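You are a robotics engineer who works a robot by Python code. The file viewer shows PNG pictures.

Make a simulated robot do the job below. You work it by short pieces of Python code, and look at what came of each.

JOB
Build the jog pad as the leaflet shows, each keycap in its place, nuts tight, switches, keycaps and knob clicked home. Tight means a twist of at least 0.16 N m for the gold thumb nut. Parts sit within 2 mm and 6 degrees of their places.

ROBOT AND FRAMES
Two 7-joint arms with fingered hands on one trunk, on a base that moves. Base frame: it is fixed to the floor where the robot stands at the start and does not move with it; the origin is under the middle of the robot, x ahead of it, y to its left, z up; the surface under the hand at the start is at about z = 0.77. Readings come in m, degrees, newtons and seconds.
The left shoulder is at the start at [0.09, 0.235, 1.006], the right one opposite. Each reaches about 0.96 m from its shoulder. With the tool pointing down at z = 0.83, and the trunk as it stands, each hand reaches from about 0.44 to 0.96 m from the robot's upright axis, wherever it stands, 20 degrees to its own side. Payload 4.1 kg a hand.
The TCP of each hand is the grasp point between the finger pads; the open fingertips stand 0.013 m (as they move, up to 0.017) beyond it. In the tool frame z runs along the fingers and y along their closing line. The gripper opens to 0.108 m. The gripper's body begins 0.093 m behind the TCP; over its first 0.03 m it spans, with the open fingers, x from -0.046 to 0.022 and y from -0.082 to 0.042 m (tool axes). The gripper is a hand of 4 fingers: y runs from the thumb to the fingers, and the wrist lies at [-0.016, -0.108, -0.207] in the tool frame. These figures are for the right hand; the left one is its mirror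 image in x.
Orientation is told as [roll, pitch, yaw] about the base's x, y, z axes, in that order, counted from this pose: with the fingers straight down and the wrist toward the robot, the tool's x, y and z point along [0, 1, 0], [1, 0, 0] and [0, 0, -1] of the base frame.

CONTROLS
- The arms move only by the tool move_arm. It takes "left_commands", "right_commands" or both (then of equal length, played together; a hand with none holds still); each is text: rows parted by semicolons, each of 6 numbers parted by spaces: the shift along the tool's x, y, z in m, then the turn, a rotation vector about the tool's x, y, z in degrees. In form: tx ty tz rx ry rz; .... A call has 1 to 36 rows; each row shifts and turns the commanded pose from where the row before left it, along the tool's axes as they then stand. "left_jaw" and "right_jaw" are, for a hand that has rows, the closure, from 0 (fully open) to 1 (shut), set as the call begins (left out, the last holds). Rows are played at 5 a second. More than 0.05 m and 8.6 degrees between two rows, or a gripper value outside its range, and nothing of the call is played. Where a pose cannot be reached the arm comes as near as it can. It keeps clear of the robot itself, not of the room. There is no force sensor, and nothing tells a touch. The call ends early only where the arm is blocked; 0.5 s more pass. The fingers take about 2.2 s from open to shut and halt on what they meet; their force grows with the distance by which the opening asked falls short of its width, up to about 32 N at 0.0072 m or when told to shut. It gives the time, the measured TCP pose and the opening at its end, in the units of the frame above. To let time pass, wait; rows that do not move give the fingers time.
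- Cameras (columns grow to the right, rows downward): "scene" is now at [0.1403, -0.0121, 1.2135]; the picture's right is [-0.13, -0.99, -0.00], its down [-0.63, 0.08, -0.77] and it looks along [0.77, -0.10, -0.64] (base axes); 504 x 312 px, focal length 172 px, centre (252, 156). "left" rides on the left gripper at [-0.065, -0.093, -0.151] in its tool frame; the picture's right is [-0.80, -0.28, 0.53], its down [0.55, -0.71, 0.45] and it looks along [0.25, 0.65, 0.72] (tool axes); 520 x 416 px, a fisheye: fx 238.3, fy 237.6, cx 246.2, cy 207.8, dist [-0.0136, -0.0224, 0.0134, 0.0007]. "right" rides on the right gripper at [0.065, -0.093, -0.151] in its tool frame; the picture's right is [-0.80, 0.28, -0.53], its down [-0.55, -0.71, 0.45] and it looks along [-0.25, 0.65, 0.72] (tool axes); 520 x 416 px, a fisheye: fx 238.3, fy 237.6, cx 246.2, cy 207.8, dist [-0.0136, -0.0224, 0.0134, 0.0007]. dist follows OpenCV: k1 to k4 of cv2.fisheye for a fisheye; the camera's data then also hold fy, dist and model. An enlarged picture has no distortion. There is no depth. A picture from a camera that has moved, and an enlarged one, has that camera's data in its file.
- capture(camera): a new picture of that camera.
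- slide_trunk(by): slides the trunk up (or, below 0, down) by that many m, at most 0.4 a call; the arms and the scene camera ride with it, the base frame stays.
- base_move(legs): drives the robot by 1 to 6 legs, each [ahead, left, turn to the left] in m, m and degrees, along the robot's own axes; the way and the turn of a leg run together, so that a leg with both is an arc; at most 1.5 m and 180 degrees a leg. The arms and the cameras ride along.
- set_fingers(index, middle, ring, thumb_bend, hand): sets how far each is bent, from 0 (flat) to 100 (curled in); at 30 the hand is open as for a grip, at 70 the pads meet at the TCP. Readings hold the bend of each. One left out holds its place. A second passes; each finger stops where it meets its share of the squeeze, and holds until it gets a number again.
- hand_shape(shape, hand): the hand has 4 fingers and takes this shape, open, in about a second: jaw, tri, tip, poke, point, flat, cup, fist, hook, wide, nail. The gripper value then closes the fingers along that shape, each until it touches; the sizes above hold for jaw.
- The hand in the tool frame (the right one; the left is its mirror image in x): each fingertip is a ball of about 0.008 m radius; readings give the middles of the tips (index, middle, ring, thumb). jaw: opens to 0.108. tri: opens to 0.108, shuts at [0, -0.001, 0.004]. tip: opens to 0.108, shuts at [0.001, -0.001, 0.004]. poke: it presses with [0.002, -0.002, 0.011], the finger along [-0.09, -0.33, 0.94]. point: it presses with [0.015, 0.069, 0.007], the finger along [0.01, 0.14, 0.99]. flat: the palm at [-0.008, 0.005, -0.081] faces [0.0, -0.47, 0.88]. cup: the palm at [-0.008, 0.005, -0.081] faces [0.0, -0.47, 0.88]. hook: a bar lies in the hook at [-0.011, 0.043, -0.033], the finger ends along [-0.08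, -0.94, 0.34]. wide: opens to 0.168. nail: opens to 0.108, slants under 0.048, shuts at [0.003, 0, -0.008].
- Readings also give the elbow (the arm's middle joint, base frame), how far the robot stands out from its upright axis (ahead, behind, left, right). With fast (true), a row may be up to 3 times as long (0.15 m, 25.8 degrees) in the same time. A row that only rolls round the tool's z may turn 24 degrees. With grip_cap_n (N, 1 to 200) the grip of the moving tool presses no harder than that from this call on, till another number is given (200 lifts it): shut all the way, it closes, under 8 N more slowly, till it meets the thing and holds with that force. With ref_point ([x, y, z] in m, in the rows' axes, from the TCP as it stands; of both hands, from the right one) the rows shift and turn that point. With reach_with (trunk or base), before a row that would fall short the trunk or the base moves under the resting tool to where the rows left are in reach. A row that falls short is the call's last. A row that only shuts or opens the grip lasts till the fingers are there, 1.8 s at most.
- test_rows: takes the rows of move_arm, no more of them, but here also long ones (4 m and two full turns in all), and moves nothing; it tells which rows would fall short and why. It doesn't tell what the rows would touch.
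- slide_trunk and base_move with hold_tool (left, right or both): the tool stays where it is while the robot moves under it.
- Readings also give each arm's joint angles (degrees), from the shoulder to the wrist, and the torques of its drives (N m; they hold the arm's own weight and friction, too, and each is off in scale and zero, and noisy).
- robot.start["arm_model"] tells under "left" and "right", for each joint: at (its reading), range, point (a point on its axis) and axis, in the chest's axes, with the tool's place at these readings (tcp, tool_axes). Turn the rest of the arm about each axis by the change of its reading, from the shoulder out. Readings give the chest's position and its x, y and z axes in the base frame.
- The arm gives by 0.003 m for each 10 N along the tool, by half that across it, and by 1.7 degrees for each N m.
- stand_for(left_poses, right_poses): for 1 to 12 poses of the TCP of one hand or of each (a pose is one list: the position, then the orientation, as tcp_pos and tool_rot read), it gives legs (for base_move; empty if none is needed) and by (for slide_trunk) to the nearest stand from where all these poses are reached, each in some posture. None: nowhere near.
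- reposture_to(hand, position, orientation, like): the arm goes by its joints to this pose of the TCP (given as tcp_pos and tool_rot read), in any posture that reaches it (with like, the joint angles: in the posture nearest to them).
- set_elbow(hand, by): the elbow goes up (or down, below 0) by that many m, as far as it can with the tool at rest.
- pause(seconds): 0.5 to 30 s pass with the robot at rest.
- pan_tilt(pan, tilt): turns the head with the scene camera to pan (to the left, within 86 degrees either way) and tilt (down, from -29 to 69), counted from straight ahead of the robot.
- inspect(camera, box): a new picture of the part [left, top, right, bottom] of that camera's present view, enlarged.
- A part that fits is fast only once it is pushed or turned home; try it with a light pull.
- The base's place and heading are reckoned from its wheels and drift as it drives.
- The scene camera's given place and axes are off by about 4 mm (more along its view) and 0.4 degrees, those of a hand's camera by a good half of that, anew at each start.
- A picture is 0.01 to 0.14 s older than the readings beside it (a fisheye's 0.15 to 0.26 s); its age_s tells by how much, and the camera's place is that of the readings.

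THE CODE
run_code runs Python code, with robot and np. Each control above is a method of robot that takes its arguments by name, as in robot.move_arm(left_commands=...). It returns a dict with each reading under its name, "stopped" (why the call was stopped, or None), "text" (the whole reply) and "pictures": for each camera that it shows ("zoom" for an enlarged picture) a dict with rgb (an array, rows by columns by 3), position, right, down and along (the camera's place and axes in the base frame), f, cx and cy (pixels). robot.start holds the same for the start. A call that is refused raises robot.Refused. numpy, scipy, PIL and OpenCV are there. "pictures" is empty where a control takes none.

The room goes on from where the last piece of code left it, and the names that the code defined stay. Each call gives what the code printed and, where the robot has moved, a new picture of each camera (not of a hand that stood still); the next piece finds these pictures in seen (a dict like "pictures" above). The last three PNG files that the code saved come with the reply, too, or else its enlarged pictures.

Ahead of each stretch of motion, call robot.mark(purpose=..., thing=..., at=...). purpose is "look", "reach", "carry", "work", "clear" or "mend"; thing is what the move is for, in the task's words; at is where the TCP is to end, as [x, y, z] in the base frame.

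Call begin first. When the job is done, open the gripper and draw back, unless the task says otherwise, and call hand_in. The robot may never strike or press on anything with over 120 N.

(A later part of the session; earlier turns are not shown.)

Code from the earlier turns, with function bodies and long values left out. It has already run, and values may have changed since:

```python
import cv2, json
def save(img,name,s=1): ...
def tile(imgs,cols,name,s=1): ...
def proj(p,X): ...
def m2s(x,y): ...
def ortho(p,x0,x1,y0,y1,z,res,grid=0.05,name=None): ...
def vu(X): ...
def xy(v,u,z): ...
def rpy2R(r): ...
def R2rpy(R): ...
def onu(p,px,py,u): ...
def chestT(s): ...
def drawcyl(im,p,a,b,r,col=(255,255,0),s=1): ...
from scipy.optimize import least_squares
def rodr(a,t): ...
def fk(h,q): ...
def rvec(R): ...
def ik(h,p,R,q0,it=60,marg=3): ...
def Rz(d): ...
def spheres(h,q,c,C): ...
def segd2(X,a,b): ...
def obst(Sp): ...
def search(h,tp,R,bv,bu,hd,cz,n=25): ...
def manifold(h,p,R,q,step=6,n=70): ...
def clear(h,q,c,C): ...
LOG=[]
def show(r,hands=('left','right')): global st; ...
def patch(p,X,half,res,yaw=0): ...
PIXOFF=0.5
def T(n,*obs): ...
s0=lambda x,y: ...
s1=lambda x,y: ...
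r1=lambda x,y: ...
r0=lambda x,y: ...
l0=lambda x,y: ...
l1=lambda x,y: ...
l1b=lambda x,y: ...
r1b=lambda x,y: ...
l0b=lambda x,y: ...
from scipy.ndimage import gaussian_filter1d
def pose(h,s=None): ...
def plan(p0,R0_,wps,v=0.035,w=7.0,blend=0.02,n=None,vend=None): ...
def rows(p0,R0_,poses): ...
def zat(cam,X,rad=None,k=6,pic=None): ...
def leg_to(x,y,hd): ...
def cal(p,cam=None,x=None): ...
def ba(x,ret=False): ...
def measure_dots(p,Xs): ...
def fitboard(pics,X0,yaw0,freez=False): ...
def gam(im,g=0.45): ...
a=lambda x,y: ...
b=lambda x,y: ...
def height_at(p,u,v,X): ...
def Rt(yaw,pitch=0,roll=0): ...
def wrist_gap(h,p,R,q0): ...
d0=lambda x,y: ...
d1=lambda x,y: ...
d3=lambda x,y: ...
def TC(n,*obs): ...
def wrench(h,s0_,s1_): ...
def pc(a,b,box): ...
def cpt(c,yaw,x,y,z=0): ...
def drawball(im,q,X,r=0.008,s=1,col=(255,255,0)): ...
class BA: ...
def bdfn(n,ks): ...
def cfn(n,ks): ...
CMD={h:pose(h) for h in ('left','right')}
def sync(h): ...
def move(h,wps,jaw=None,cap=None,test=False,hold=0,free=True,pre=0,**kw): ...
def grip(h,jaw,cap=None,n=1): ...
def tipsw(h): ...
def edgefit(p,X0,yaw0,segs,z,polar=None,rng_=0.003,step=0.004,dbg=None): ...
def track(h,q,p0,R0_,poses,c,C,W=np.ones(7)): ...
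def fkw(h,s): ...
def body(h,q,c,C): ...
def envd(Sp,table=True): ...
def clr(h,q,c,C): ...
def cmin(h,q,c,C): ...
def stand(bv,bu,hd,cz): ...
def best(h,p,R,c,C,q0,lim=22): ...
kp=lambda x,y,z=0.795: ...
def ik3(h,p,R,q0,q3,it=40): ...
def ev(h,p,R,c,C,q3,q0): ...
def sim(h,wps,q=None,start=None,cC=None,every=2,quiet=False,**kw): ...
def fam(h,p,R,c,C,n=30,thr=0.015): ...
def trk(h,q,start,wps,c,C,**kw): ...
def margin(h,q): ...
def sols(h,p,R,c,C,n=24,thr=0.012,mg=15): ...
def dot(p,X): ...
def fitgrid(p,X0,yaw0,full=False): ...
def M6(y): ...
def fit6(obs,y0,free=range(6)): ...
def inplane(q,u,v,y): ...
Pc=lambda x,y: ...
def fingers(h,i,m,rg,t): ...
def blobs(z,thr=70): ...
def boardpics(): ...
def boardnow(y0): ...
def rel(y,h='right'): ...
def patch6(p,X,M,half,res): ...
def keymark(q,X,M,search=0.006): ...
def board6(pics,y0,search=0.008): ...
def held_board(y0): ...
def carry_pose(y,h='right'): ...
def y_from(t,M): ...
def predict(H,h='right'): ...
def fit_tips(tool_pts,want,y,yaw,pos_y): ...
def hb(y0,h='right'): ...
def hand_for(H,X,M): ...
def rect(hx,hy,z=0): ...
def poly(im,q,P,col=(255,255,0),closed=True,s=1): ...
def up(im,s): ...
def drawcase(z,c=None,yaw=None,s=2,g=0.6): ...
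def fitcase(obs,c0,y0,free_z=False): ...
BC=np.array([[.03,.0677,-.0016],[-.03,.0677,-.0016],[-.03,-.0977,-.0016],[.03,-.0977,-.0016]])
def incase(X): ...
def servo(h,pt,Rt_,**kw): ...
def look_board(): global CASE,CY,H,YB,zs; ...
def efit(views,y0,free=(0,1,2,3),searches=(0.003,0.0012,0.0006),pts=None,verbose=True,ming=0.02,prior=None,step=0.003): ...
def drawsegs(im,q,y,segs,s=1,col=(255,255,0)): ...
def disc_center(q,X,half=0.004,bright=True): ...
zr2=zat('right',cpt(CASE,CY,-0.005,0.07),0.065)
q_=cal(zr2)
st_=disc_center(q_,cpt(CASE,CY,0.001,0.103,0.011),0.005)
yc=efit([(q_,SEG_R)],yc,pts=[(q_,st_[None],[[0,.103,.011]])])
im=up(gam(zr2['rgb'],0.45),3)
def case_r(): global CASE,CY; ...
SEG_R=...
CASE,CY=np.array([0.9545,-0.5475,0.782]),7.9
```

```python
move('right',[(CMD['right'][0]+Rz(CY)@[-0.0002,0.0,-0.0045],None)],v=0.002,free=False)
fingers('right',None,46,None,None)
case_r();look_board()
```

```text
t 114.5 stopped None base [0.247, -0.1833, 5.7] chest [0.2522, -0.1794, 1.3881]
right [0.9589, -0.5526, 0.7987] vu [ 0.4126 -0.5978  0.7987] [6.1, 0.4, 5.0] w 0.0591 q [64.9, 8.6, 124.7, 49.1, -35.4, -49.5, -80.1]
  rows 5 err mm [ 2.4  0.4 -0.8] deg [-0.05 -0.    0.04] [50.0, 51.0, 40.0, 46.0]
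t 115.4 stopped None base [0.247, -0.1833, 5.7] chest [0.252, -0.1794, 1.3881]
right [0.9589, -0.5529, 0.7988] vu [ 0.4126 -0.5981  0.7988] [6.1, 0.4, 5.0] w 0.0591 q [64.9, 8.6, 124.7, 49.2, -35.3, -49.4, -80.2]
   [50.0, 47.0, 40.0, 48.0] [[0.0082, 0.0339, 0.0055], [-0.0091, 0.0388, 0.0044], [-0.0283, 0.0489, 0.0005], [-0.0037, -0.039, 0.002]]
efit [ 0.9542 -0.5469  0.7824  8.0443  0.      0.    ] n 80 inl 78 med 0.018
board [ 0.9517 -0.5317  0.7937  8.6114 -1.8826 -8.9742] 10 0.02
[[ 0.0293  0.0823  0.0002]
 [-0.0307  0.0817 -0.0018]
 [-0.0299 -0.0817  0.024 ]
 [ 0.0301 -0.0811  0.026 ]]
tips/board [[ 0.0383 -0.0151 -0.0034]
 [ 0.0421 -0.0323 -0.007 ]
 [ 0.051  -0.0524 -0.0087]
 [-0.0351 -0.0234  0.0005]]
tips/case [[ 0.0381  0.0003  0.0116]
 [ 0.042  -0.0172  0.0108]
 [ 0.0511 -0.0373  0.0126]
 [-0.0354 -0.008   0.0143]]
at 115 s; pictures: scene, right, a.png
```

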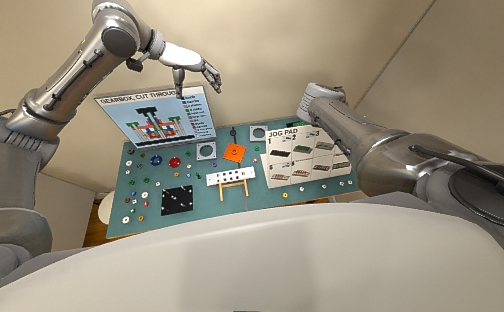

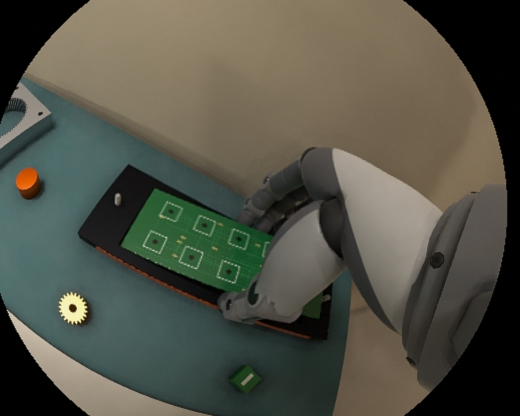

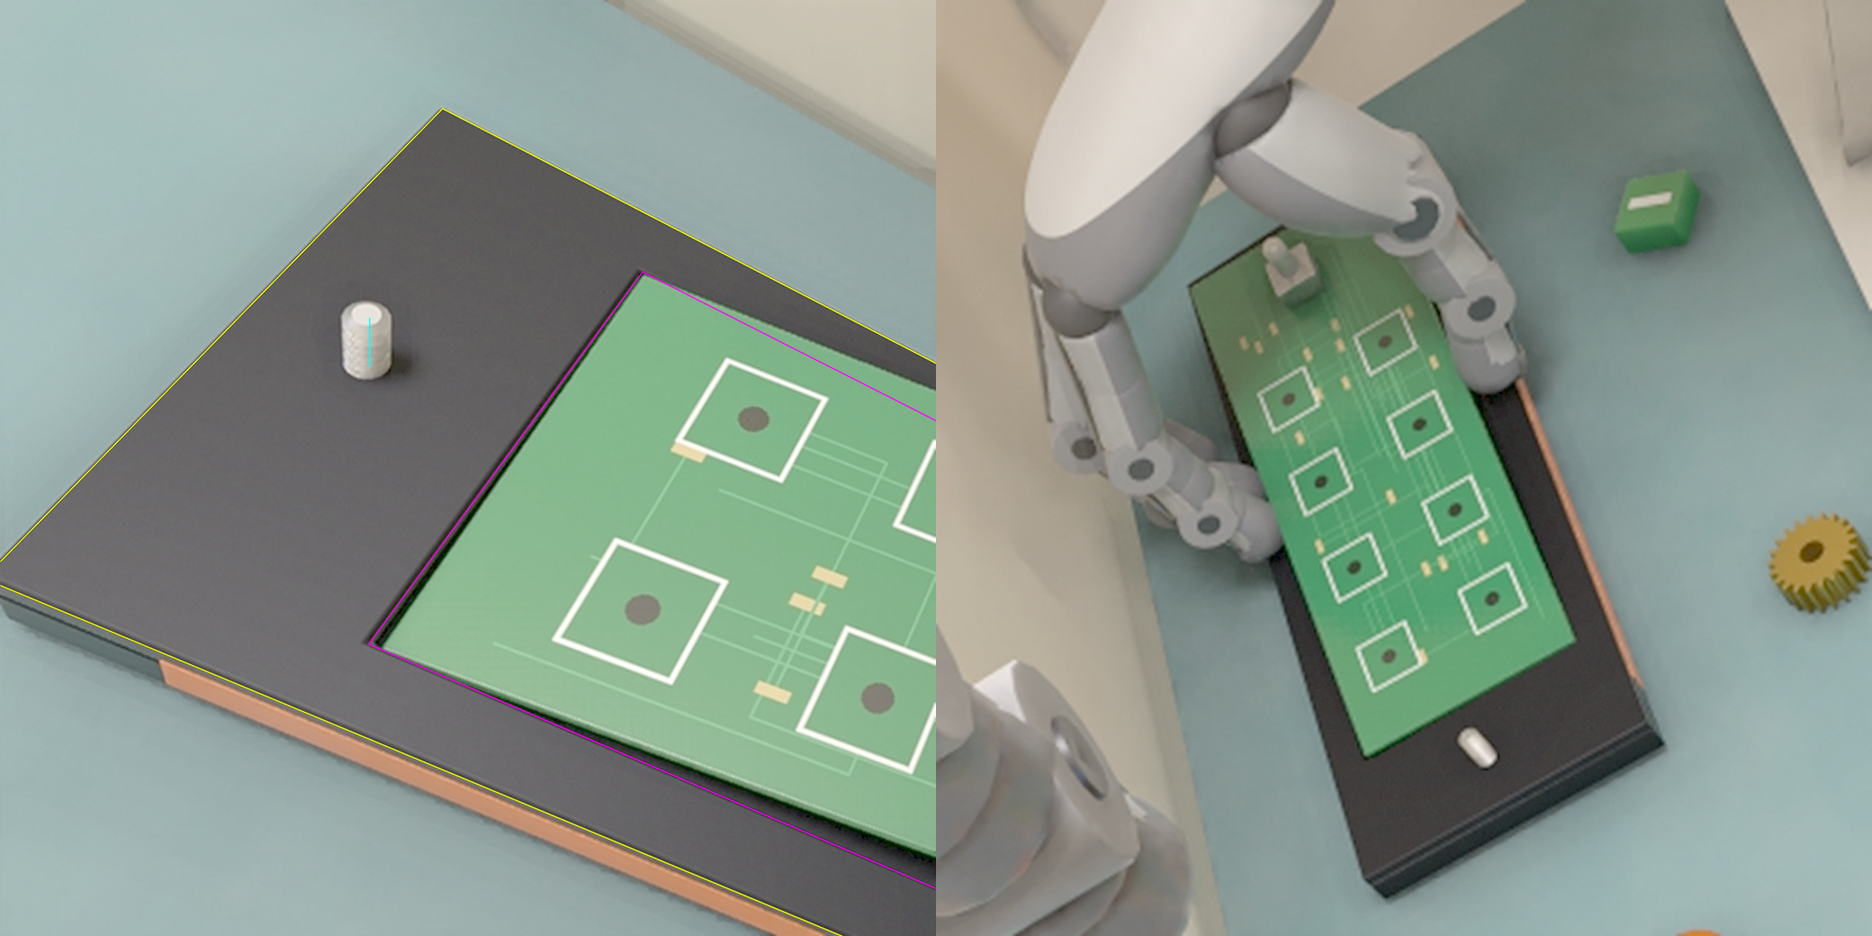

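```python
robot.mark(purpose='clear',thing='green board',at=[float(x) for x in pose('right')[0]])
fingers('right',44,44,None,43)
case_r()
YB=np.r_[cpt(CASE,CY,0,0.015,-0.0012),CY,0,0];H=carry_pose(YB);look_board()
```

```text
t 116.5 stopped None base [0.247, -0.1833, 5.7] chest [0.2522, -0.1794, 1.3881]
right [0.9588, -0.553, 0.7984] vu [ 0.4125 -0.5982  0.7984] [6.0, 0.4, 5.0] w 0.0727 q [64.9, 8.6, 124.6, 49.1, -35.4, -49.4, -80.1]
   [45.0, 44.0, 40.0, 43.0] [[0.0079, 0.0416, 0.004], [-0.0093, 0.044, 0.0036], [-0.0283, 0.0489, 0.0005], [-0.0053, -0.0453, 0.0028]]
efit [ 0.9541 -0.5471  0.7826  8.025   0.      0.    ] n 79 inl 77 med 0.02
board [ 0.9518 -0.5329  0.783   8.275   0.0137 -1.3136] 11 0.03
[[ 0.0294  0.0822 -0.0028]
 [-0.0306  0.0819 -0.0028]
 [-0.0299 -0.0835  0.001 ]
 [ 0.0301 -0.0832  0.001 ]]
tips/board [[ 0.0461 -0.0153  0.0117]
 [ 0.0475 -0.0325  0.0099]
 [ 0.0513 -0.052   0.0105]
 [-0.0415 -0.0236  0.0119]]
tips/case [[ 0.0458 -0.0005  0.0123]
 [ 0.0473 -0.0177  0.0109]
 [ 0.0512 -0.0372  0.012 ]
 [-0.0417 -0.0091  0.0128]]
at 117 s; pictures: scene, right, a.png
```

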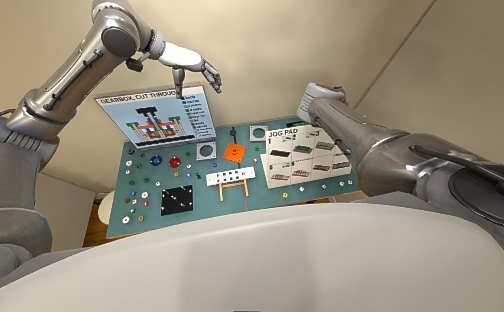

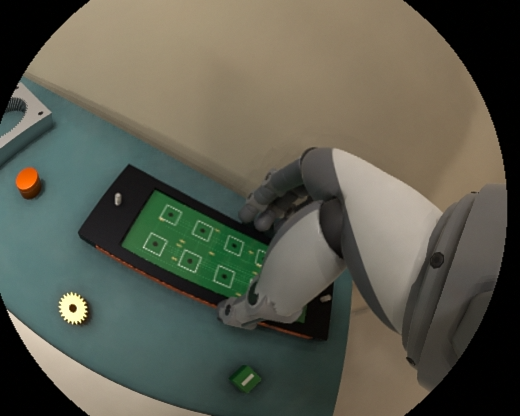

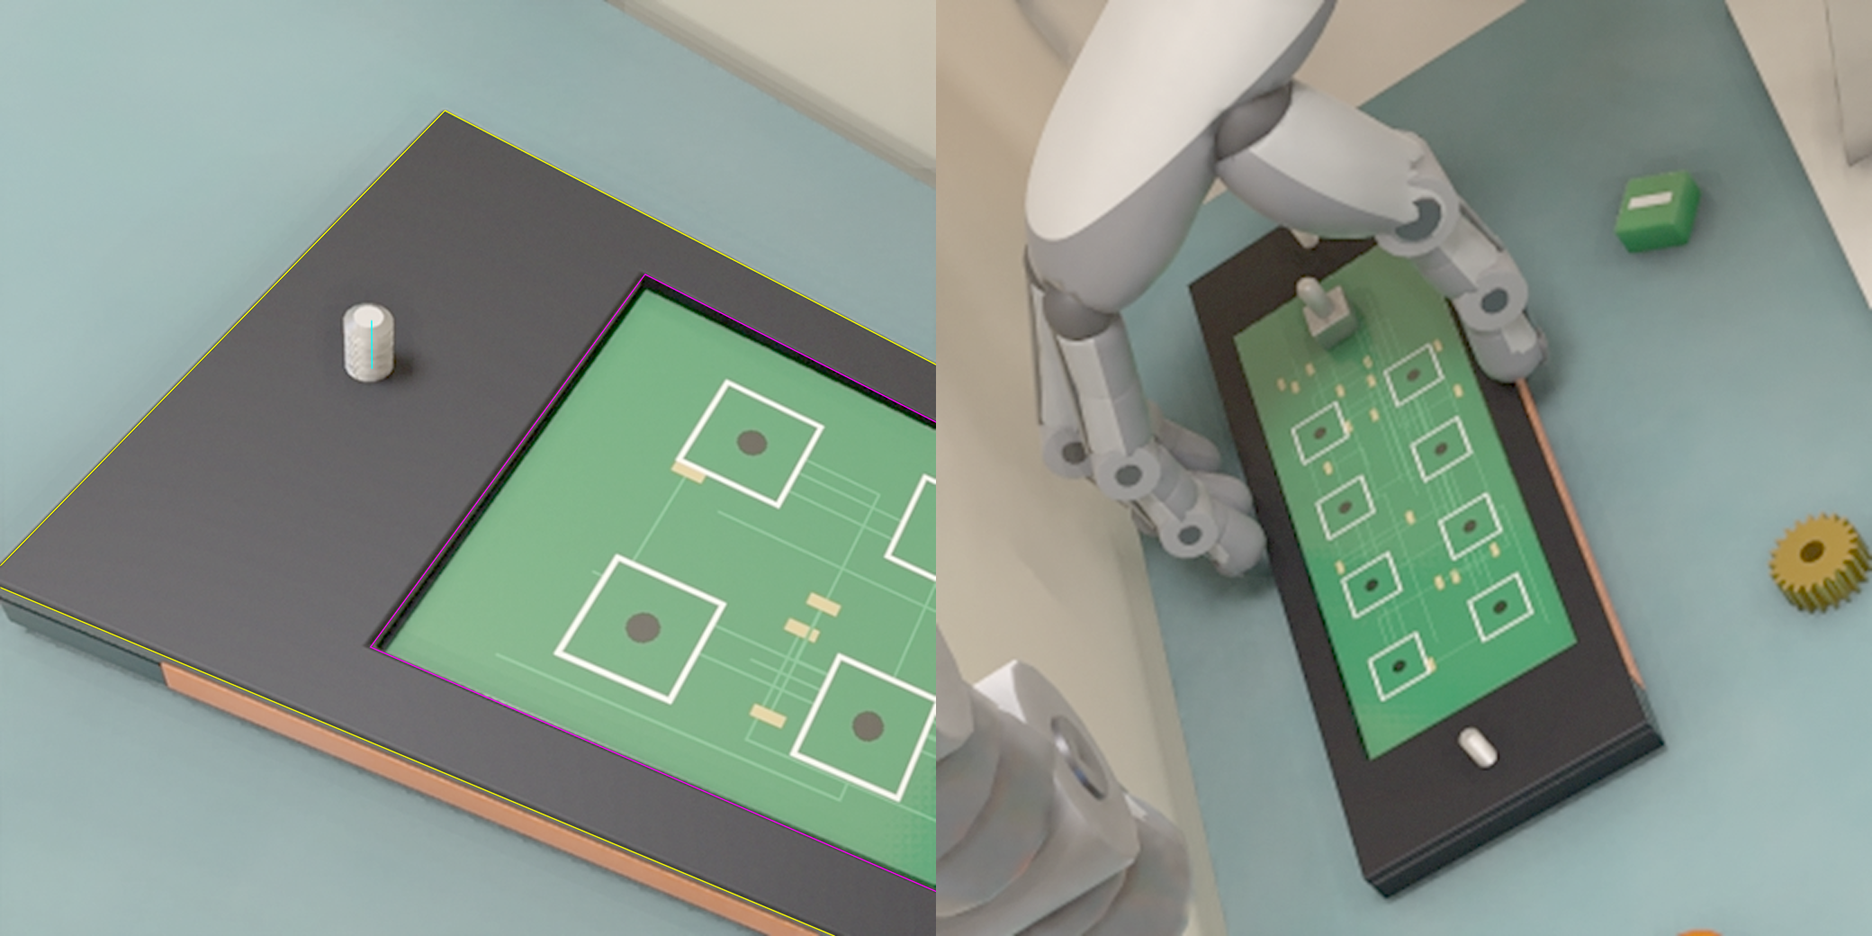

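```python
tg_=CMD['right'][0]+Rz(CY)@[-0.005,-0.0465,0.0005]
sim('right',[(tg_,Rt(5.0,2.0,6.0))],v=0.015,quiet=True)
robot.mark(purpose='reach',thing='green board',at=[float(x) for x in tg_])
move('right',[(tg_,Rt(5.0,2.0,6.0))],v=0.015,cap=200,free=False)
print(incase(tipsw('right')))
if incase(tipsw('right'))[2,1]<-0.080:
    fingers('right',None,None,70,None)
SEG_R0=SEG_R
z1=zat('right',cpt(CASE,CY,0,-0.03),0.07);zl=zat('left',cpt(CASE,CY,0,-0.05),0.07)
print(incase(tipsw('right')))
tile([gam(z1['rgb'],0.6),gam(zl['rgb'],0.6)],2,'a.png',1.5)
```

```text
rows 6 worst (0.022, 'leaf', 1, 0) end [ 62  14 122  42 -39 -50 -76] 
t 118.2 stopped None base [0.247, -0.1833, 5.7] chest [0.2524, -0.1793, 1.3882]
right [0.959, -0.6004, 0.7969] vu [ 0.4078 -0.6453  0.7969] [6.1, 1.8, 5.2] w 0.0727 q [61.3, 14.5, 121.1, 40.2, -37.9, -49.6, -74.8]
  rows 6 err mm [ 1.  -0.7 -3.1] deg [ 0.12 -0.19  0.2 ] [44.0, 43.0, 40.0, 43.0]
[[ 0.0392 -0.0473  0.0098]
 [ 0.0401 -0.0639  0.0068]
 [ 0.0447 -0.0839  0.0092]
 [-0.0482 -0.0562  0.0124]]
t 119.3 stopped None base [0.2471, -0.1833, 5.8] chest [0.2526, -0.1789, 1.3882]
right [0.9623, -0.5994, 0.8014] vu [ 0.4112 -0.6447  0.8014] [5.8, 1.5, 5.4] w 0.0726 q [61.6, 14.4, 121.1, 40.7, -37.5, -49.7, -75.6]
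   [44.0, 44.0, 52.0, 44.0] [[0.0079, 0.0416, 0.004], [-0.0091, 0.0422, 0.0047], [-0.028, 0.03, 0.0051], [-0.0044, -0.0435, 0.0025]]
[[ 0.0427 -0.0466  0.0145]
 [ 0.0424 -0.0635  0.0121]
 [ 0.0293 -0.0816  0.0101]
 [-0.0429 -0.0551  0.017 ]]
at 119 s; pictures: scene, right, a.png
```

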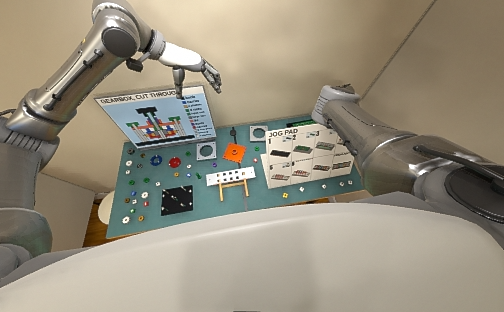

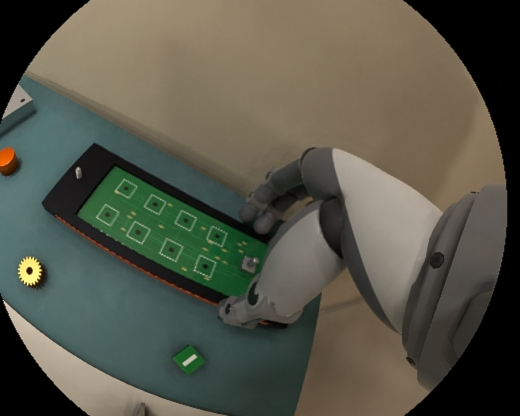

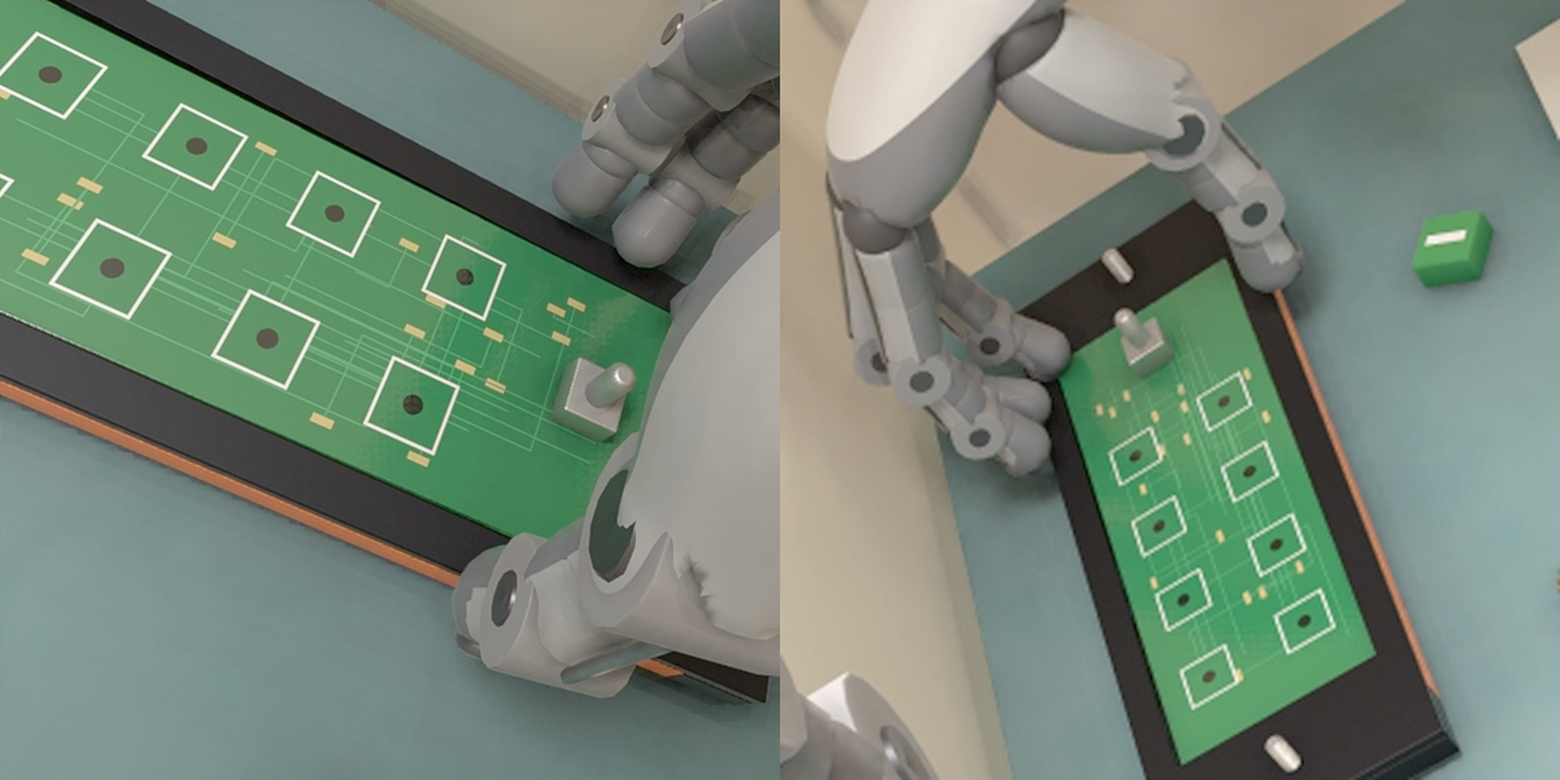

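```python
def board_flat(cam='right'):
    global YB
    y0=np.r_[cpt(CASE,CY,0,0.015,-0.001),CY,0,-0.6];M0_=M6(y0)
    zs=[zat(cam,y0[:3]+M0_@[0,0.028,0],0.042),zat(cam,y0[:3]+M0_@[0,-0.028,0],0.042),zat(cam,y0[:3],0.07)] if cam=='right' else [zat(cam,y0[:3],0.07)]
    YB,n_,e=board6(zs,y0);print('board',YB,n_,e);print(incase(YB[:3]+BC@M6(YB).T));return zs
case_r();zs=board_flat();board_flat('left')
zl=zat('left',cpt(CASE,CY,0,-0.075),k=6);zr2=zat('right',cpt(CASE,CY,0,0.07),0.05)
tile([drawcase(zr2,s=2,g=0.45),up(gam(zl['rgb'],0.5),2)],2,'a.png',0.9)
```

```text
efit [ 0.9556 -0.5471  0.784   7.9853  0.      0.    ] n 82 inl 79 med 0.012
board [ 0.9529 -0.5329  0.7843  7.9174 -0.1444 -1.3523] 18 0.04
[[ 0.0294  0.0821 -0.0029]
 [-0.0306  0.0821 -0.003 ]
 [-0.0308 -0.0832  0.0009]
 [ 0.0292 -0.0833  0.001 ]]
board [ 0.9528 -0.532   0.7834  7.9244  0.0573 -1.2075] 8 0.02
[[ 0.0294  0.0829 -0.0037]
 [-0.0306  0.083  -0.0036]
 [-0.0308 -0.0824 -0.0001]
 [ 0.0292 -0.0825 -0.0002]]
at 119 s; pictures: a.png
```

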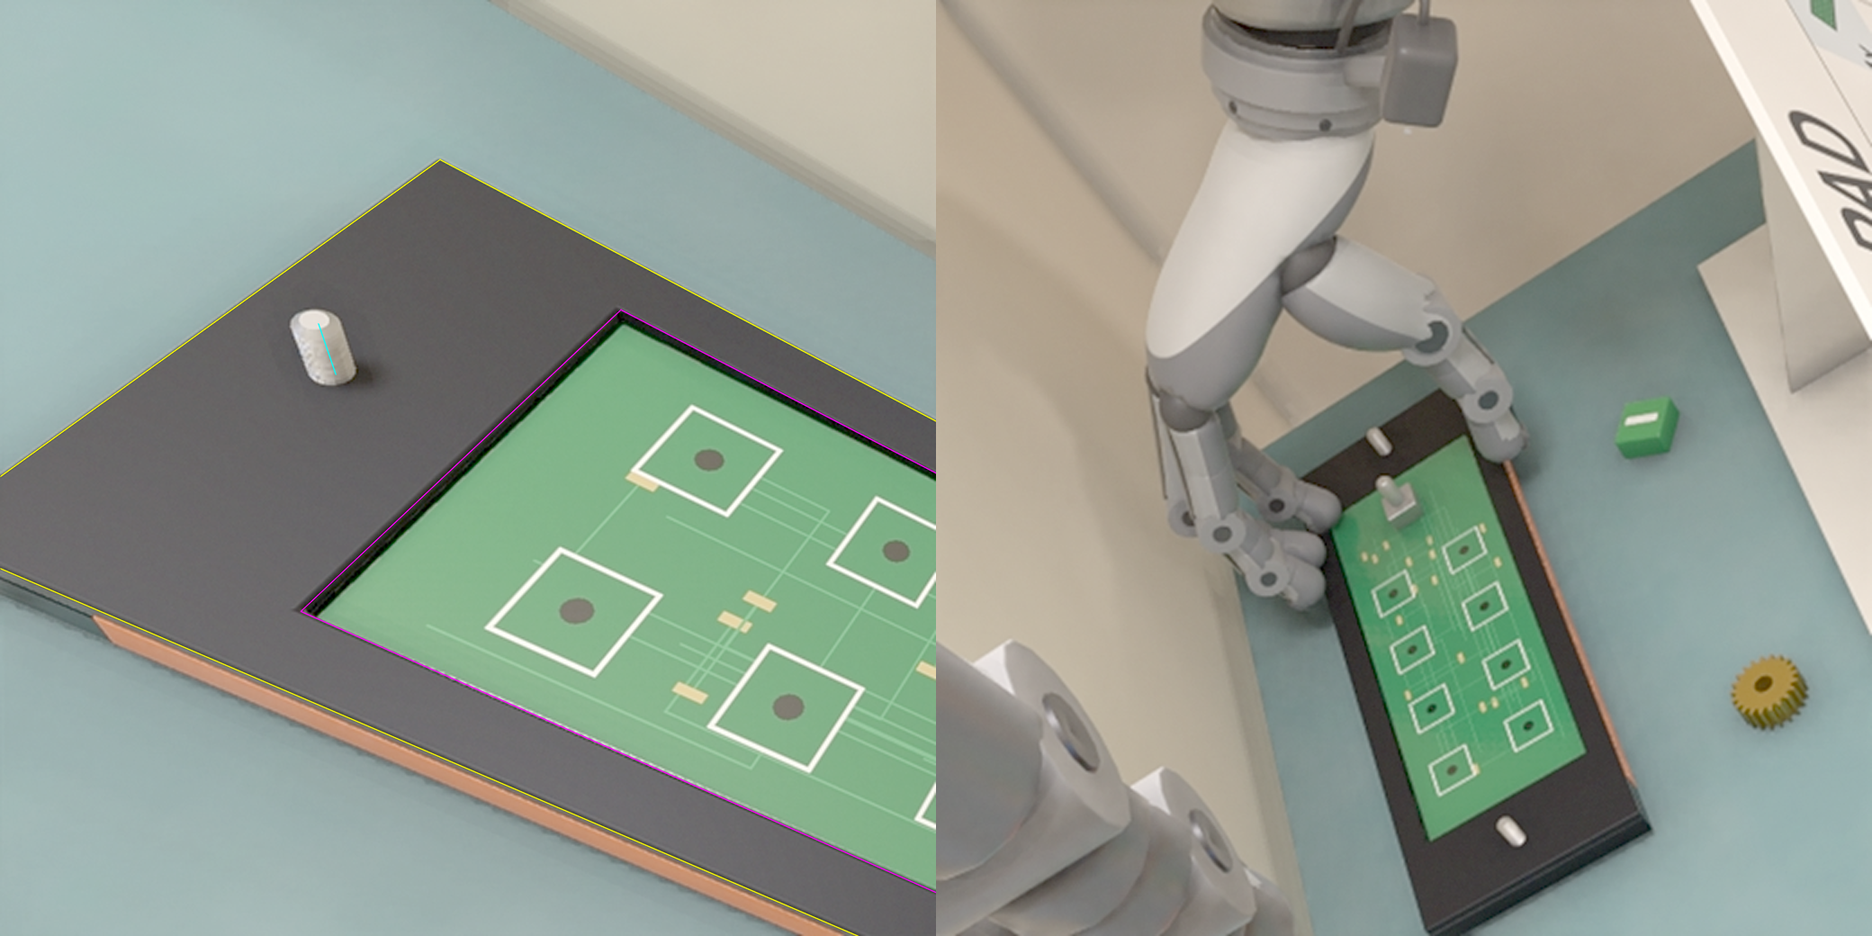

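```python
robot.mark(purpose='work',thing='green board',at=[float(x) for x in pose('right')[0]+Rz(CY)@[0.0005,0.003,0]])
r=move('right',[(CMD['right'][0]+Rz(CY)@[0.0008,0.003,0.0005],None)],v=0.0015,free=False);print(incase(tipsw('right')))
case_r();zs=board_flat();board_flat('left')
zl=zat('left',cpt(CASE,CY,0,-0.04),0.08);zr2=zat('right',cpt(CASE,CY,0,0.07),0.05)
tile([drawcase(zr2,s=2,g=0.45),up(gam(zl['rgb'],0.5),2)],2,'a.png',0.9)
```

```text
t 120.4 stopped None base [0.247, -0.1833, 5.7] chest [0.2525, -0.1796, 1.3882]
right [0.9628, -0.5993, 0.8004] vu [ 0.4117 -0.6446  0.8004] [5.6, 1.4, 5.2] w 0.0726 q [61.9, 14.0, 121.2, 41.5, -37.3, -49.7, -75.9]
  rows 5 err mm [ 4.4 -2.7 -0.1] deg [-0.34 -0.63  0.21] [44.0, 44.0, 51.0, 44.0]
[[ 0.0418 -0.0465  0.0122]
 [ 0.0415 -0.0633  0.0098]
 [ 0.0284 -0.084   0.0073]
 [-0.0438 -0.0547  0.0145]]
efit [ 0.9545 -0.5472  0.7841  7.8944  0.      0.    ] n 82 inl 79 med 0.014
board [ 0.9519 -0.5329  0.7843  7.8374 -0.0607 -1.2904] 18 0.09
[[ 0.0294  0.0821 -0.0029]
 [-0.0306  0.0822 -0.003 ]
 [-0.0308 -0.0832  0.0008]
 [ 0.0292 -0.0832  0.0008]]
board [ 0.9525 -0.532   0.7837  7.9229  0.0323 -1.1908] 8 0.02
[[ 0.0301  0.0831 -0.0034]
 [-0.0299  0.083  -0.0034]
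 [-0.0298 -0.0823  0.0001]
 [ 0.0302 -0.0823  0.    ]]
at 120 s; pictures: scene, a.png
```

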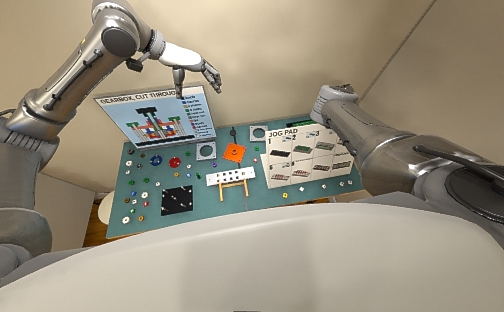

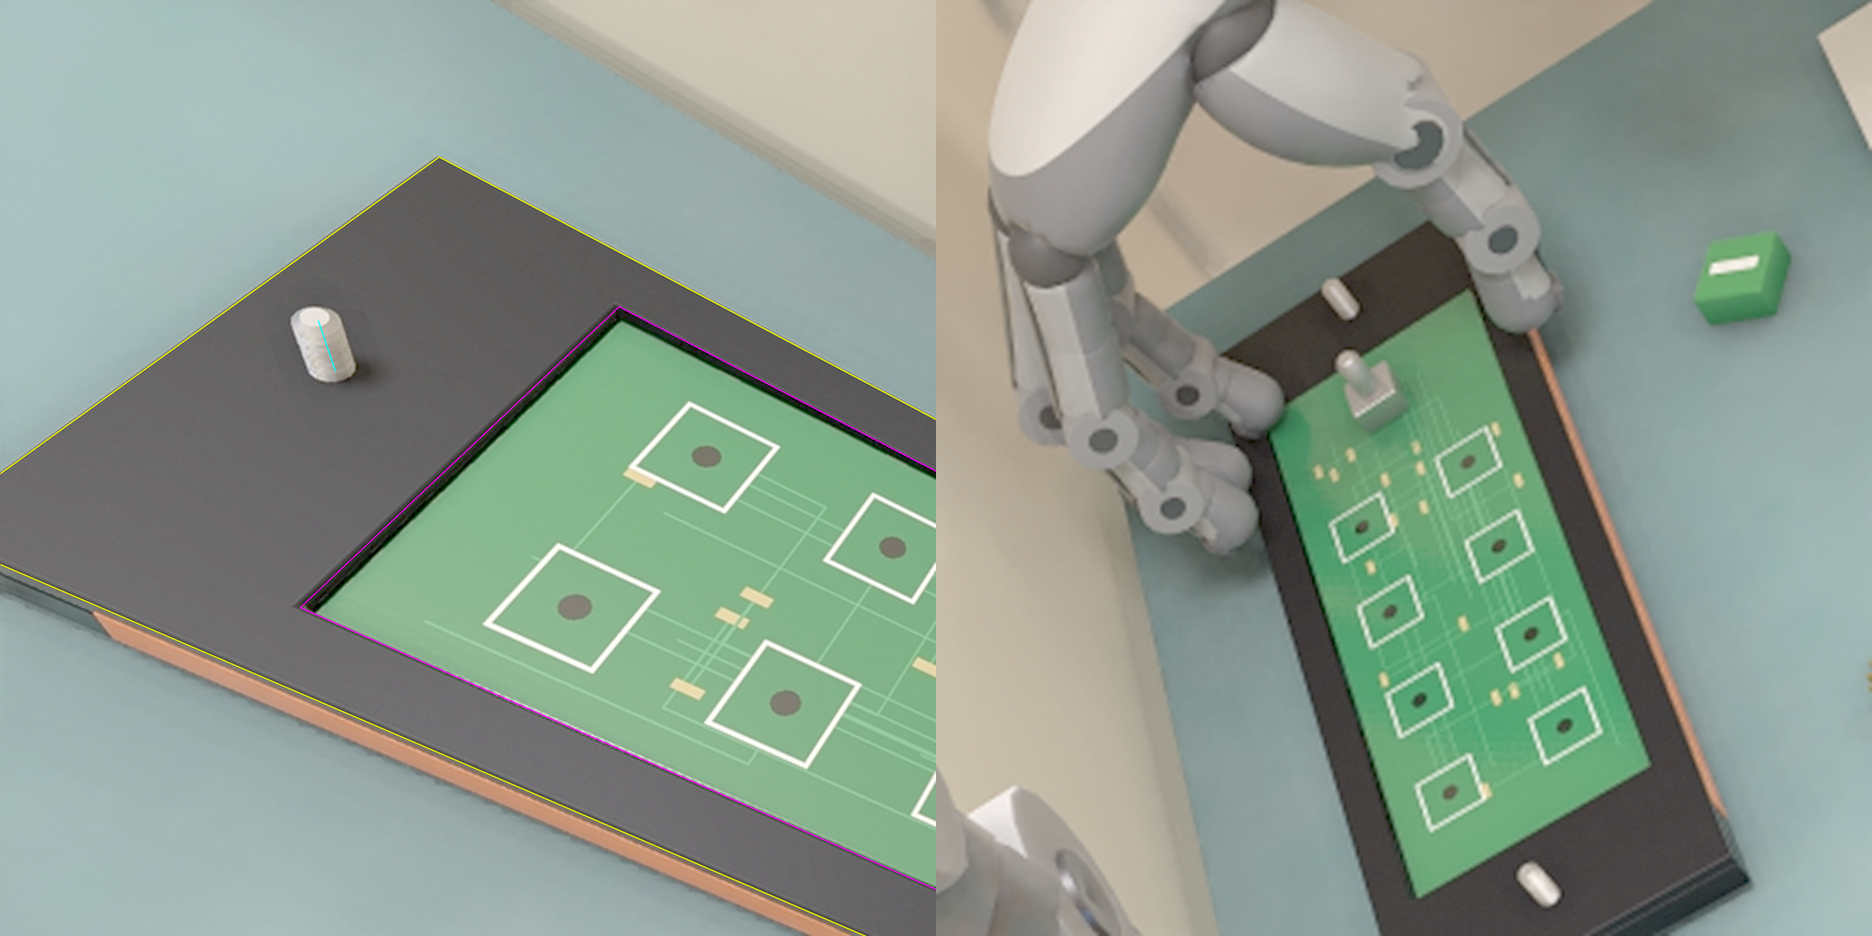

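```python
r=move('right',[(CMD['right'][0]+Rz(CY)@[0.002,0.004,0.0005],None)],v=0.002,free=False);print(incase(tipsw('right')))
case_r();zs=board_flat();board_flat('left')
zl=zat('left',cpt(CASE,CY,0,-0.04),0.08);zr2=zat('right',cpt(CASE,CY,0,0.07),0.05)
tile([drawcase(zr2,s=2,g=0.45),up(gam(zl['rgb'],0.5),2)],2,'a.png',0.9)
```

```text
t 121.5 stopped None base [0.247, -0.1833, 5.7] chest [0.2527, -0.1799, 1.3881]
right [0.9638, -0.5943, 0.8013] vu [ 0.4132 -0.6398  0.8013] [5.7, 1.5, 5.0] w 0.0726 q [62.0, 13.6, 121.0, 41.6, -37.5, -49.4, -75.4]
  rows 5 err mm [ 4.  -1.9  0.3] deg [-0.26 -0.52  0.01] [44.0, 44.0, 52.0, 44.0]
[[ 0.0446 -0.0417  0.0129]
 [ 0.0443 -0.0586  0.0105]
 [ 0.0307 -0.0781  0.0086]
 [-0.041  -0.0498  0.0154]]
efit [ 0.955  -0.548   0.783   7.9804  0.      0.    ] n 82 inl 80 med 0.015
board [ 0.9522 -0.5326  0.7832  7.9532  0.3995 -1.0366] 18 0.04
[[ 0.0293  0.0833 -0.0029]
 [-0.0307  0.0833 -0.0025]
 [-0.0307 -0.082   0.0005]
 [ 0.0293 -0.0821  0.0001]]
board [ 0.954  -0.5302  0.7831  7.9822  0.3336 -0.9025] 8 0.02
[[ 0.0314  0.0854 -0.0028]
 [-0.0286  0.0854 -0.0024]
 [-0.0285 -0.08    0.0002]
 [ 0.0315 -0.08   -0.0002]]
at 122 s; pictures: scene, right, a.png
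```

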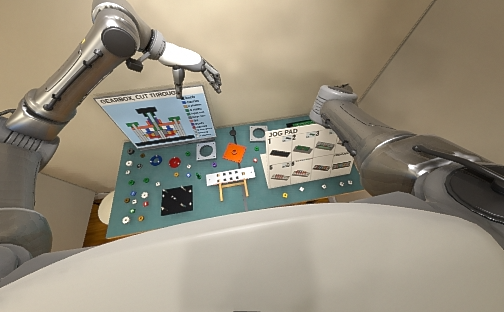

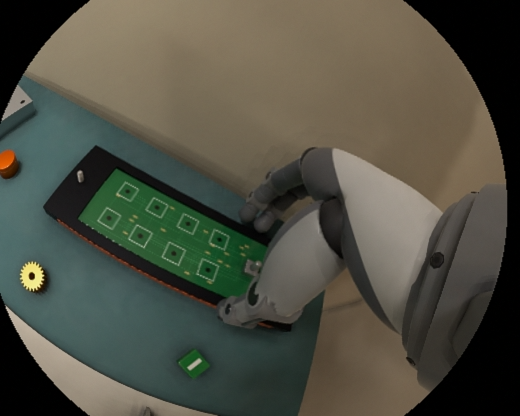

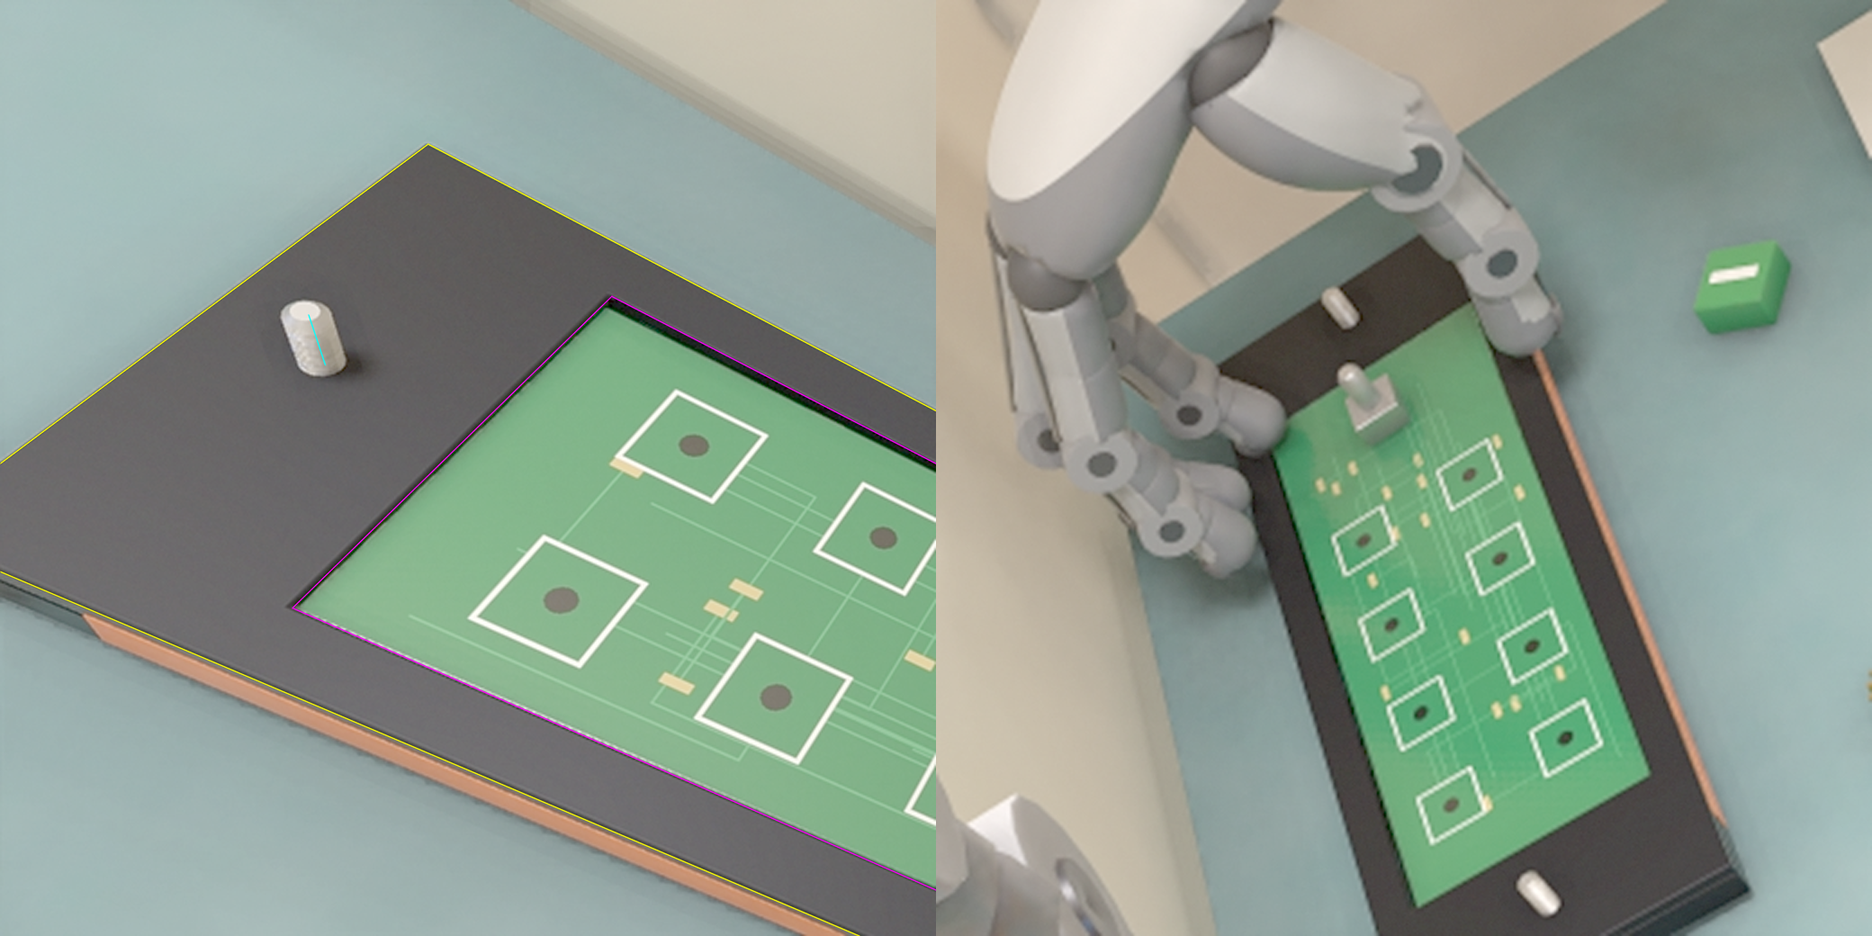

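```python
fingers('right',None,None,44,None);print(incase(tipsw('right')))
case_r();zs=board_flat();board_flat('left')
zl=zat('left',cpt(CASE,CY,0,-0.04),0.08);zr2=zat('right',cpt(CASE,CY,-0.01,-0.02),0.05)
tile([drawcase(zr2,s=2,g=0.45),up(gam(zl['rgb'],0.5),2)],2,'a.png',0.9)
```

```text
t 122.8 stopped None base [0.2469, -0.1833, 5.7] chest [0.2489, -0.1793, 1.388]
right [0.959, -0.5943, 0.8007] vu [ 0.4085 -0.6393  0.8007] [5.6, 1.9, 4.5] w 0.0726 q [62.0, 13.2, 121.1, 42.3, -37.9, -49.3, -74.9]
   [44.0, 44.0, 48.0, 44.0] [[0.0079, 0.0416, 0.004], [-0.0091, 0.0422, 0.0047], [-0.0309, 0.0357, 0.0051], [-0.0044, -0.0435, 0.0025]]
[[ 0.0394 -0.0407  0.0131]
 [ 0.0389 -0.0576  0.0107]
 [ 0.031  -0.0788  0.0084]
 [-0.0463 -0.0479  0.0162]]
efit [ 0.9541 -0.5473  0.7838  7.9527  0.      0.    ] n 82 inl 79 med 0.018
board [ 0.9512 -0.5319  0.7839  7.9186  0.3579 -0.9755] 18 0.08
[[ 0.0293  0.0832 -0.0028]
 [-0.0307  0.0833 -0.0024]
 [-0.0308 -0.0821  0.0004]
 [ 0.0292 -0.0822  0.    ]]
board [ 0.9526 -0.5312  0.7844  7.9433  0.3684 -0.9388] 8 0.02
[[ 0.0307  0.0837 -0.0023]
 [-0.0293  0.0838 -0.0019]
 [-0.0293 -0.0816  0.0008]
 [ 0.0307 -0.0816  0.0004]]
at 123 s; pictures: scene, right, a.png
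```

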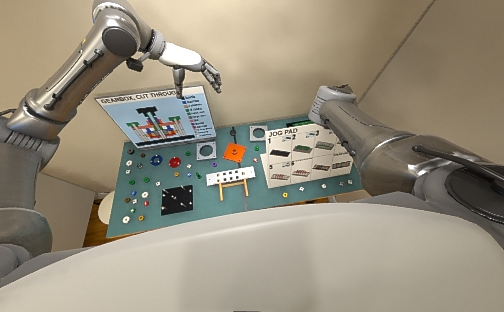

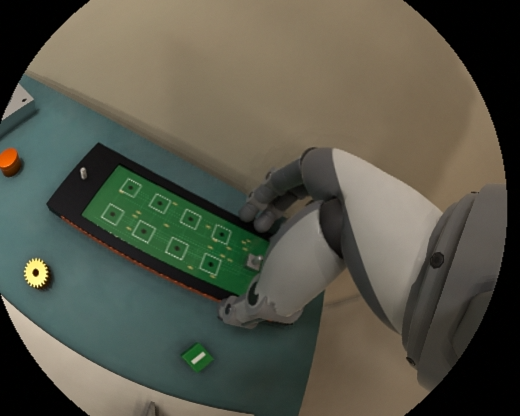

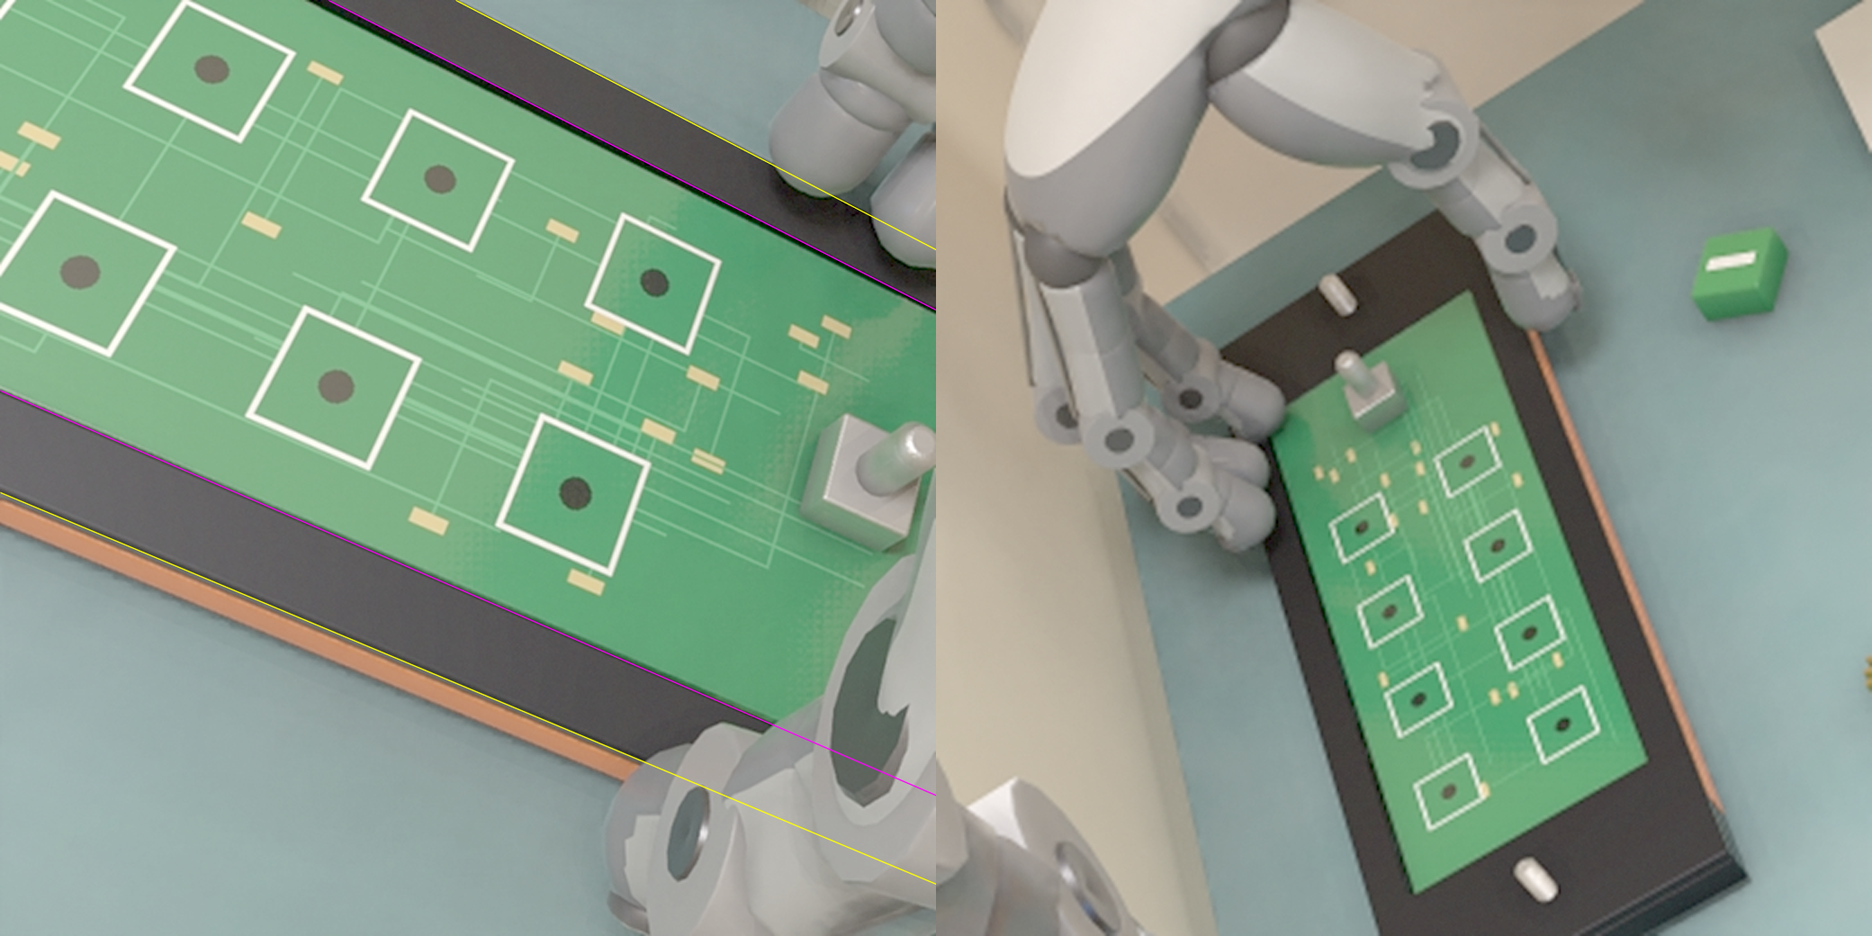

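```python
for l in LOG[-7:]: print(l['clock'],l['right_tcp_pos'],l['chest position'],[v for k,v in l.items() if 'right' in k and 'orque' in k])
robot.mark(purpose='mend',thing='green board',at=[float(x) for x in pose('right')[0]+[0,0,0.008]])
r=move('right',[(CMD['right'][0]+Rz(CY)@[0.001,-0.001,0.008],None)],v=0.004,free=False);print(incase(tipsw('right')),r['right_fingertips'],[v for k,v in r.items() if 'right' in k and 'orque' in k])
case_r();zs=board_flat();board_flat('left')
zl=zat('left',cpt(CASE,CY,0,-0.04),0.08);zr2=zat('right',cpt(CASE,CY,-0.01,-0.02),0.05)
tile([drawcase(zr2,s=2,g=0.45),up(gam(zl['rgb'],0.5),2)],2,'a.png',0.9)
```

```text
115.4 [0.9589, -0.5529, 0.7988] [0.252, -0.1794, 1.3881] [[22.85, 8.47, -7.16, -0.14, 0.05, -0.09, 0.17]]
116.5 [0.9588, -0.553, 0.7984] [0.2522, -0.1794, 1.3881] [[23.55, 9.38, -7.35, -0.07, 0.15, -0.1, 0.13]]
118.2 [0.959, -0.6004, 0.7969] [0.2524, -0.1793, 1.3882] [[20.73, 10.78, -6.21, 0.71, -0.41, -0.08, 0.02]]
119.3 [0.9623, -0.5994, 0.8014] [0.2526, -0.1789, 1.3882] [[16.05, 9.03, -5.15, 2.61, -1.33, -0.35, 0.2]]
120.4 [0.9628, -0.5993, 0.8004] [0.2525, -0.1796, 1.3882] [[16.42, 7.07, -4.88, 1.17, -1.1, -0.95, 0.39]]
121.5 [0.9638, -0.5943, 0.8013] [0.2527, -0.1799, 1.3881] [[18.44, 4.61, -4.63, 0.08, -0.61, -1.4, 0.41]]
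122.8 [0.959, -0.5943, 0.8007] [0.2489, -0.1793, 1.388] [[25.84, 6.81, -5.55, -2.51, 1.37, 0.14, -0.01]]
t 124.4 stopped None base [0.247, -0.1833, 5.7] chest [0.2516, -0.1804, 1.3877]
right [0.9626, -0.5928, 0.8074] vu [ 0.4122 -0.6381  0.8074] [6.1, 1.9, 5.1] w 0.073 q [62.7, 13.2, 120.8, 42.9, -38.1, -50.6, -74.7]
  rows 5 err mm [ 1.6  0.5 -1.6] deg [ 0.11 -0.09  0.1 ] [44.0, 44.0, 44.0, 43.0]
[[ 0.0439 -0.0401  0.0191]
 [ 0.0436 -0.0569  0.0166]
 [ 0.0433 -0.0755  0.0186]
 [-0.0438 -0.049   0.0217]] [[0.0079, 0.0416, 0.004], [-0.0091, 0.0422, 0.0047], [-0.0274, 0.0427, 0.0007], [-0.0053, -0.0456, 0.0029]] [[23.49, 9.52, -6.99, 0.31, 0.02, 0.05, 0.11]]
efit [ 0.9541 -0.5478  0.7845  7.8734  0.      0.    ] n 82 inl 80 med 0.014
board [ 0.9514 -0.5324  0.7831  7.8877 -0.0592 -0.0215] 18 0.06
[[ 0.0294  0.0833 -0.0029]
 [-0.0306  0.0833 -0.003 ]
 [-0.0305 -0.0821 -0.0029]
 [ 0.0295 -0.0821 -0.0029]]
board [ 0.9552 -0.5327  0.7842  8.0678 -0.0775 -0.2099] 8 0.02
[[ 0.0329  0.0826 -0.0021]
 [-0.0271  0.0824 -0.0022]
 [-0.0265 -0.083  -0.0016]
 [ 0.0335 -0.0828 -0.0015]]
at 124 s; pictures: scene, right, a.png
```

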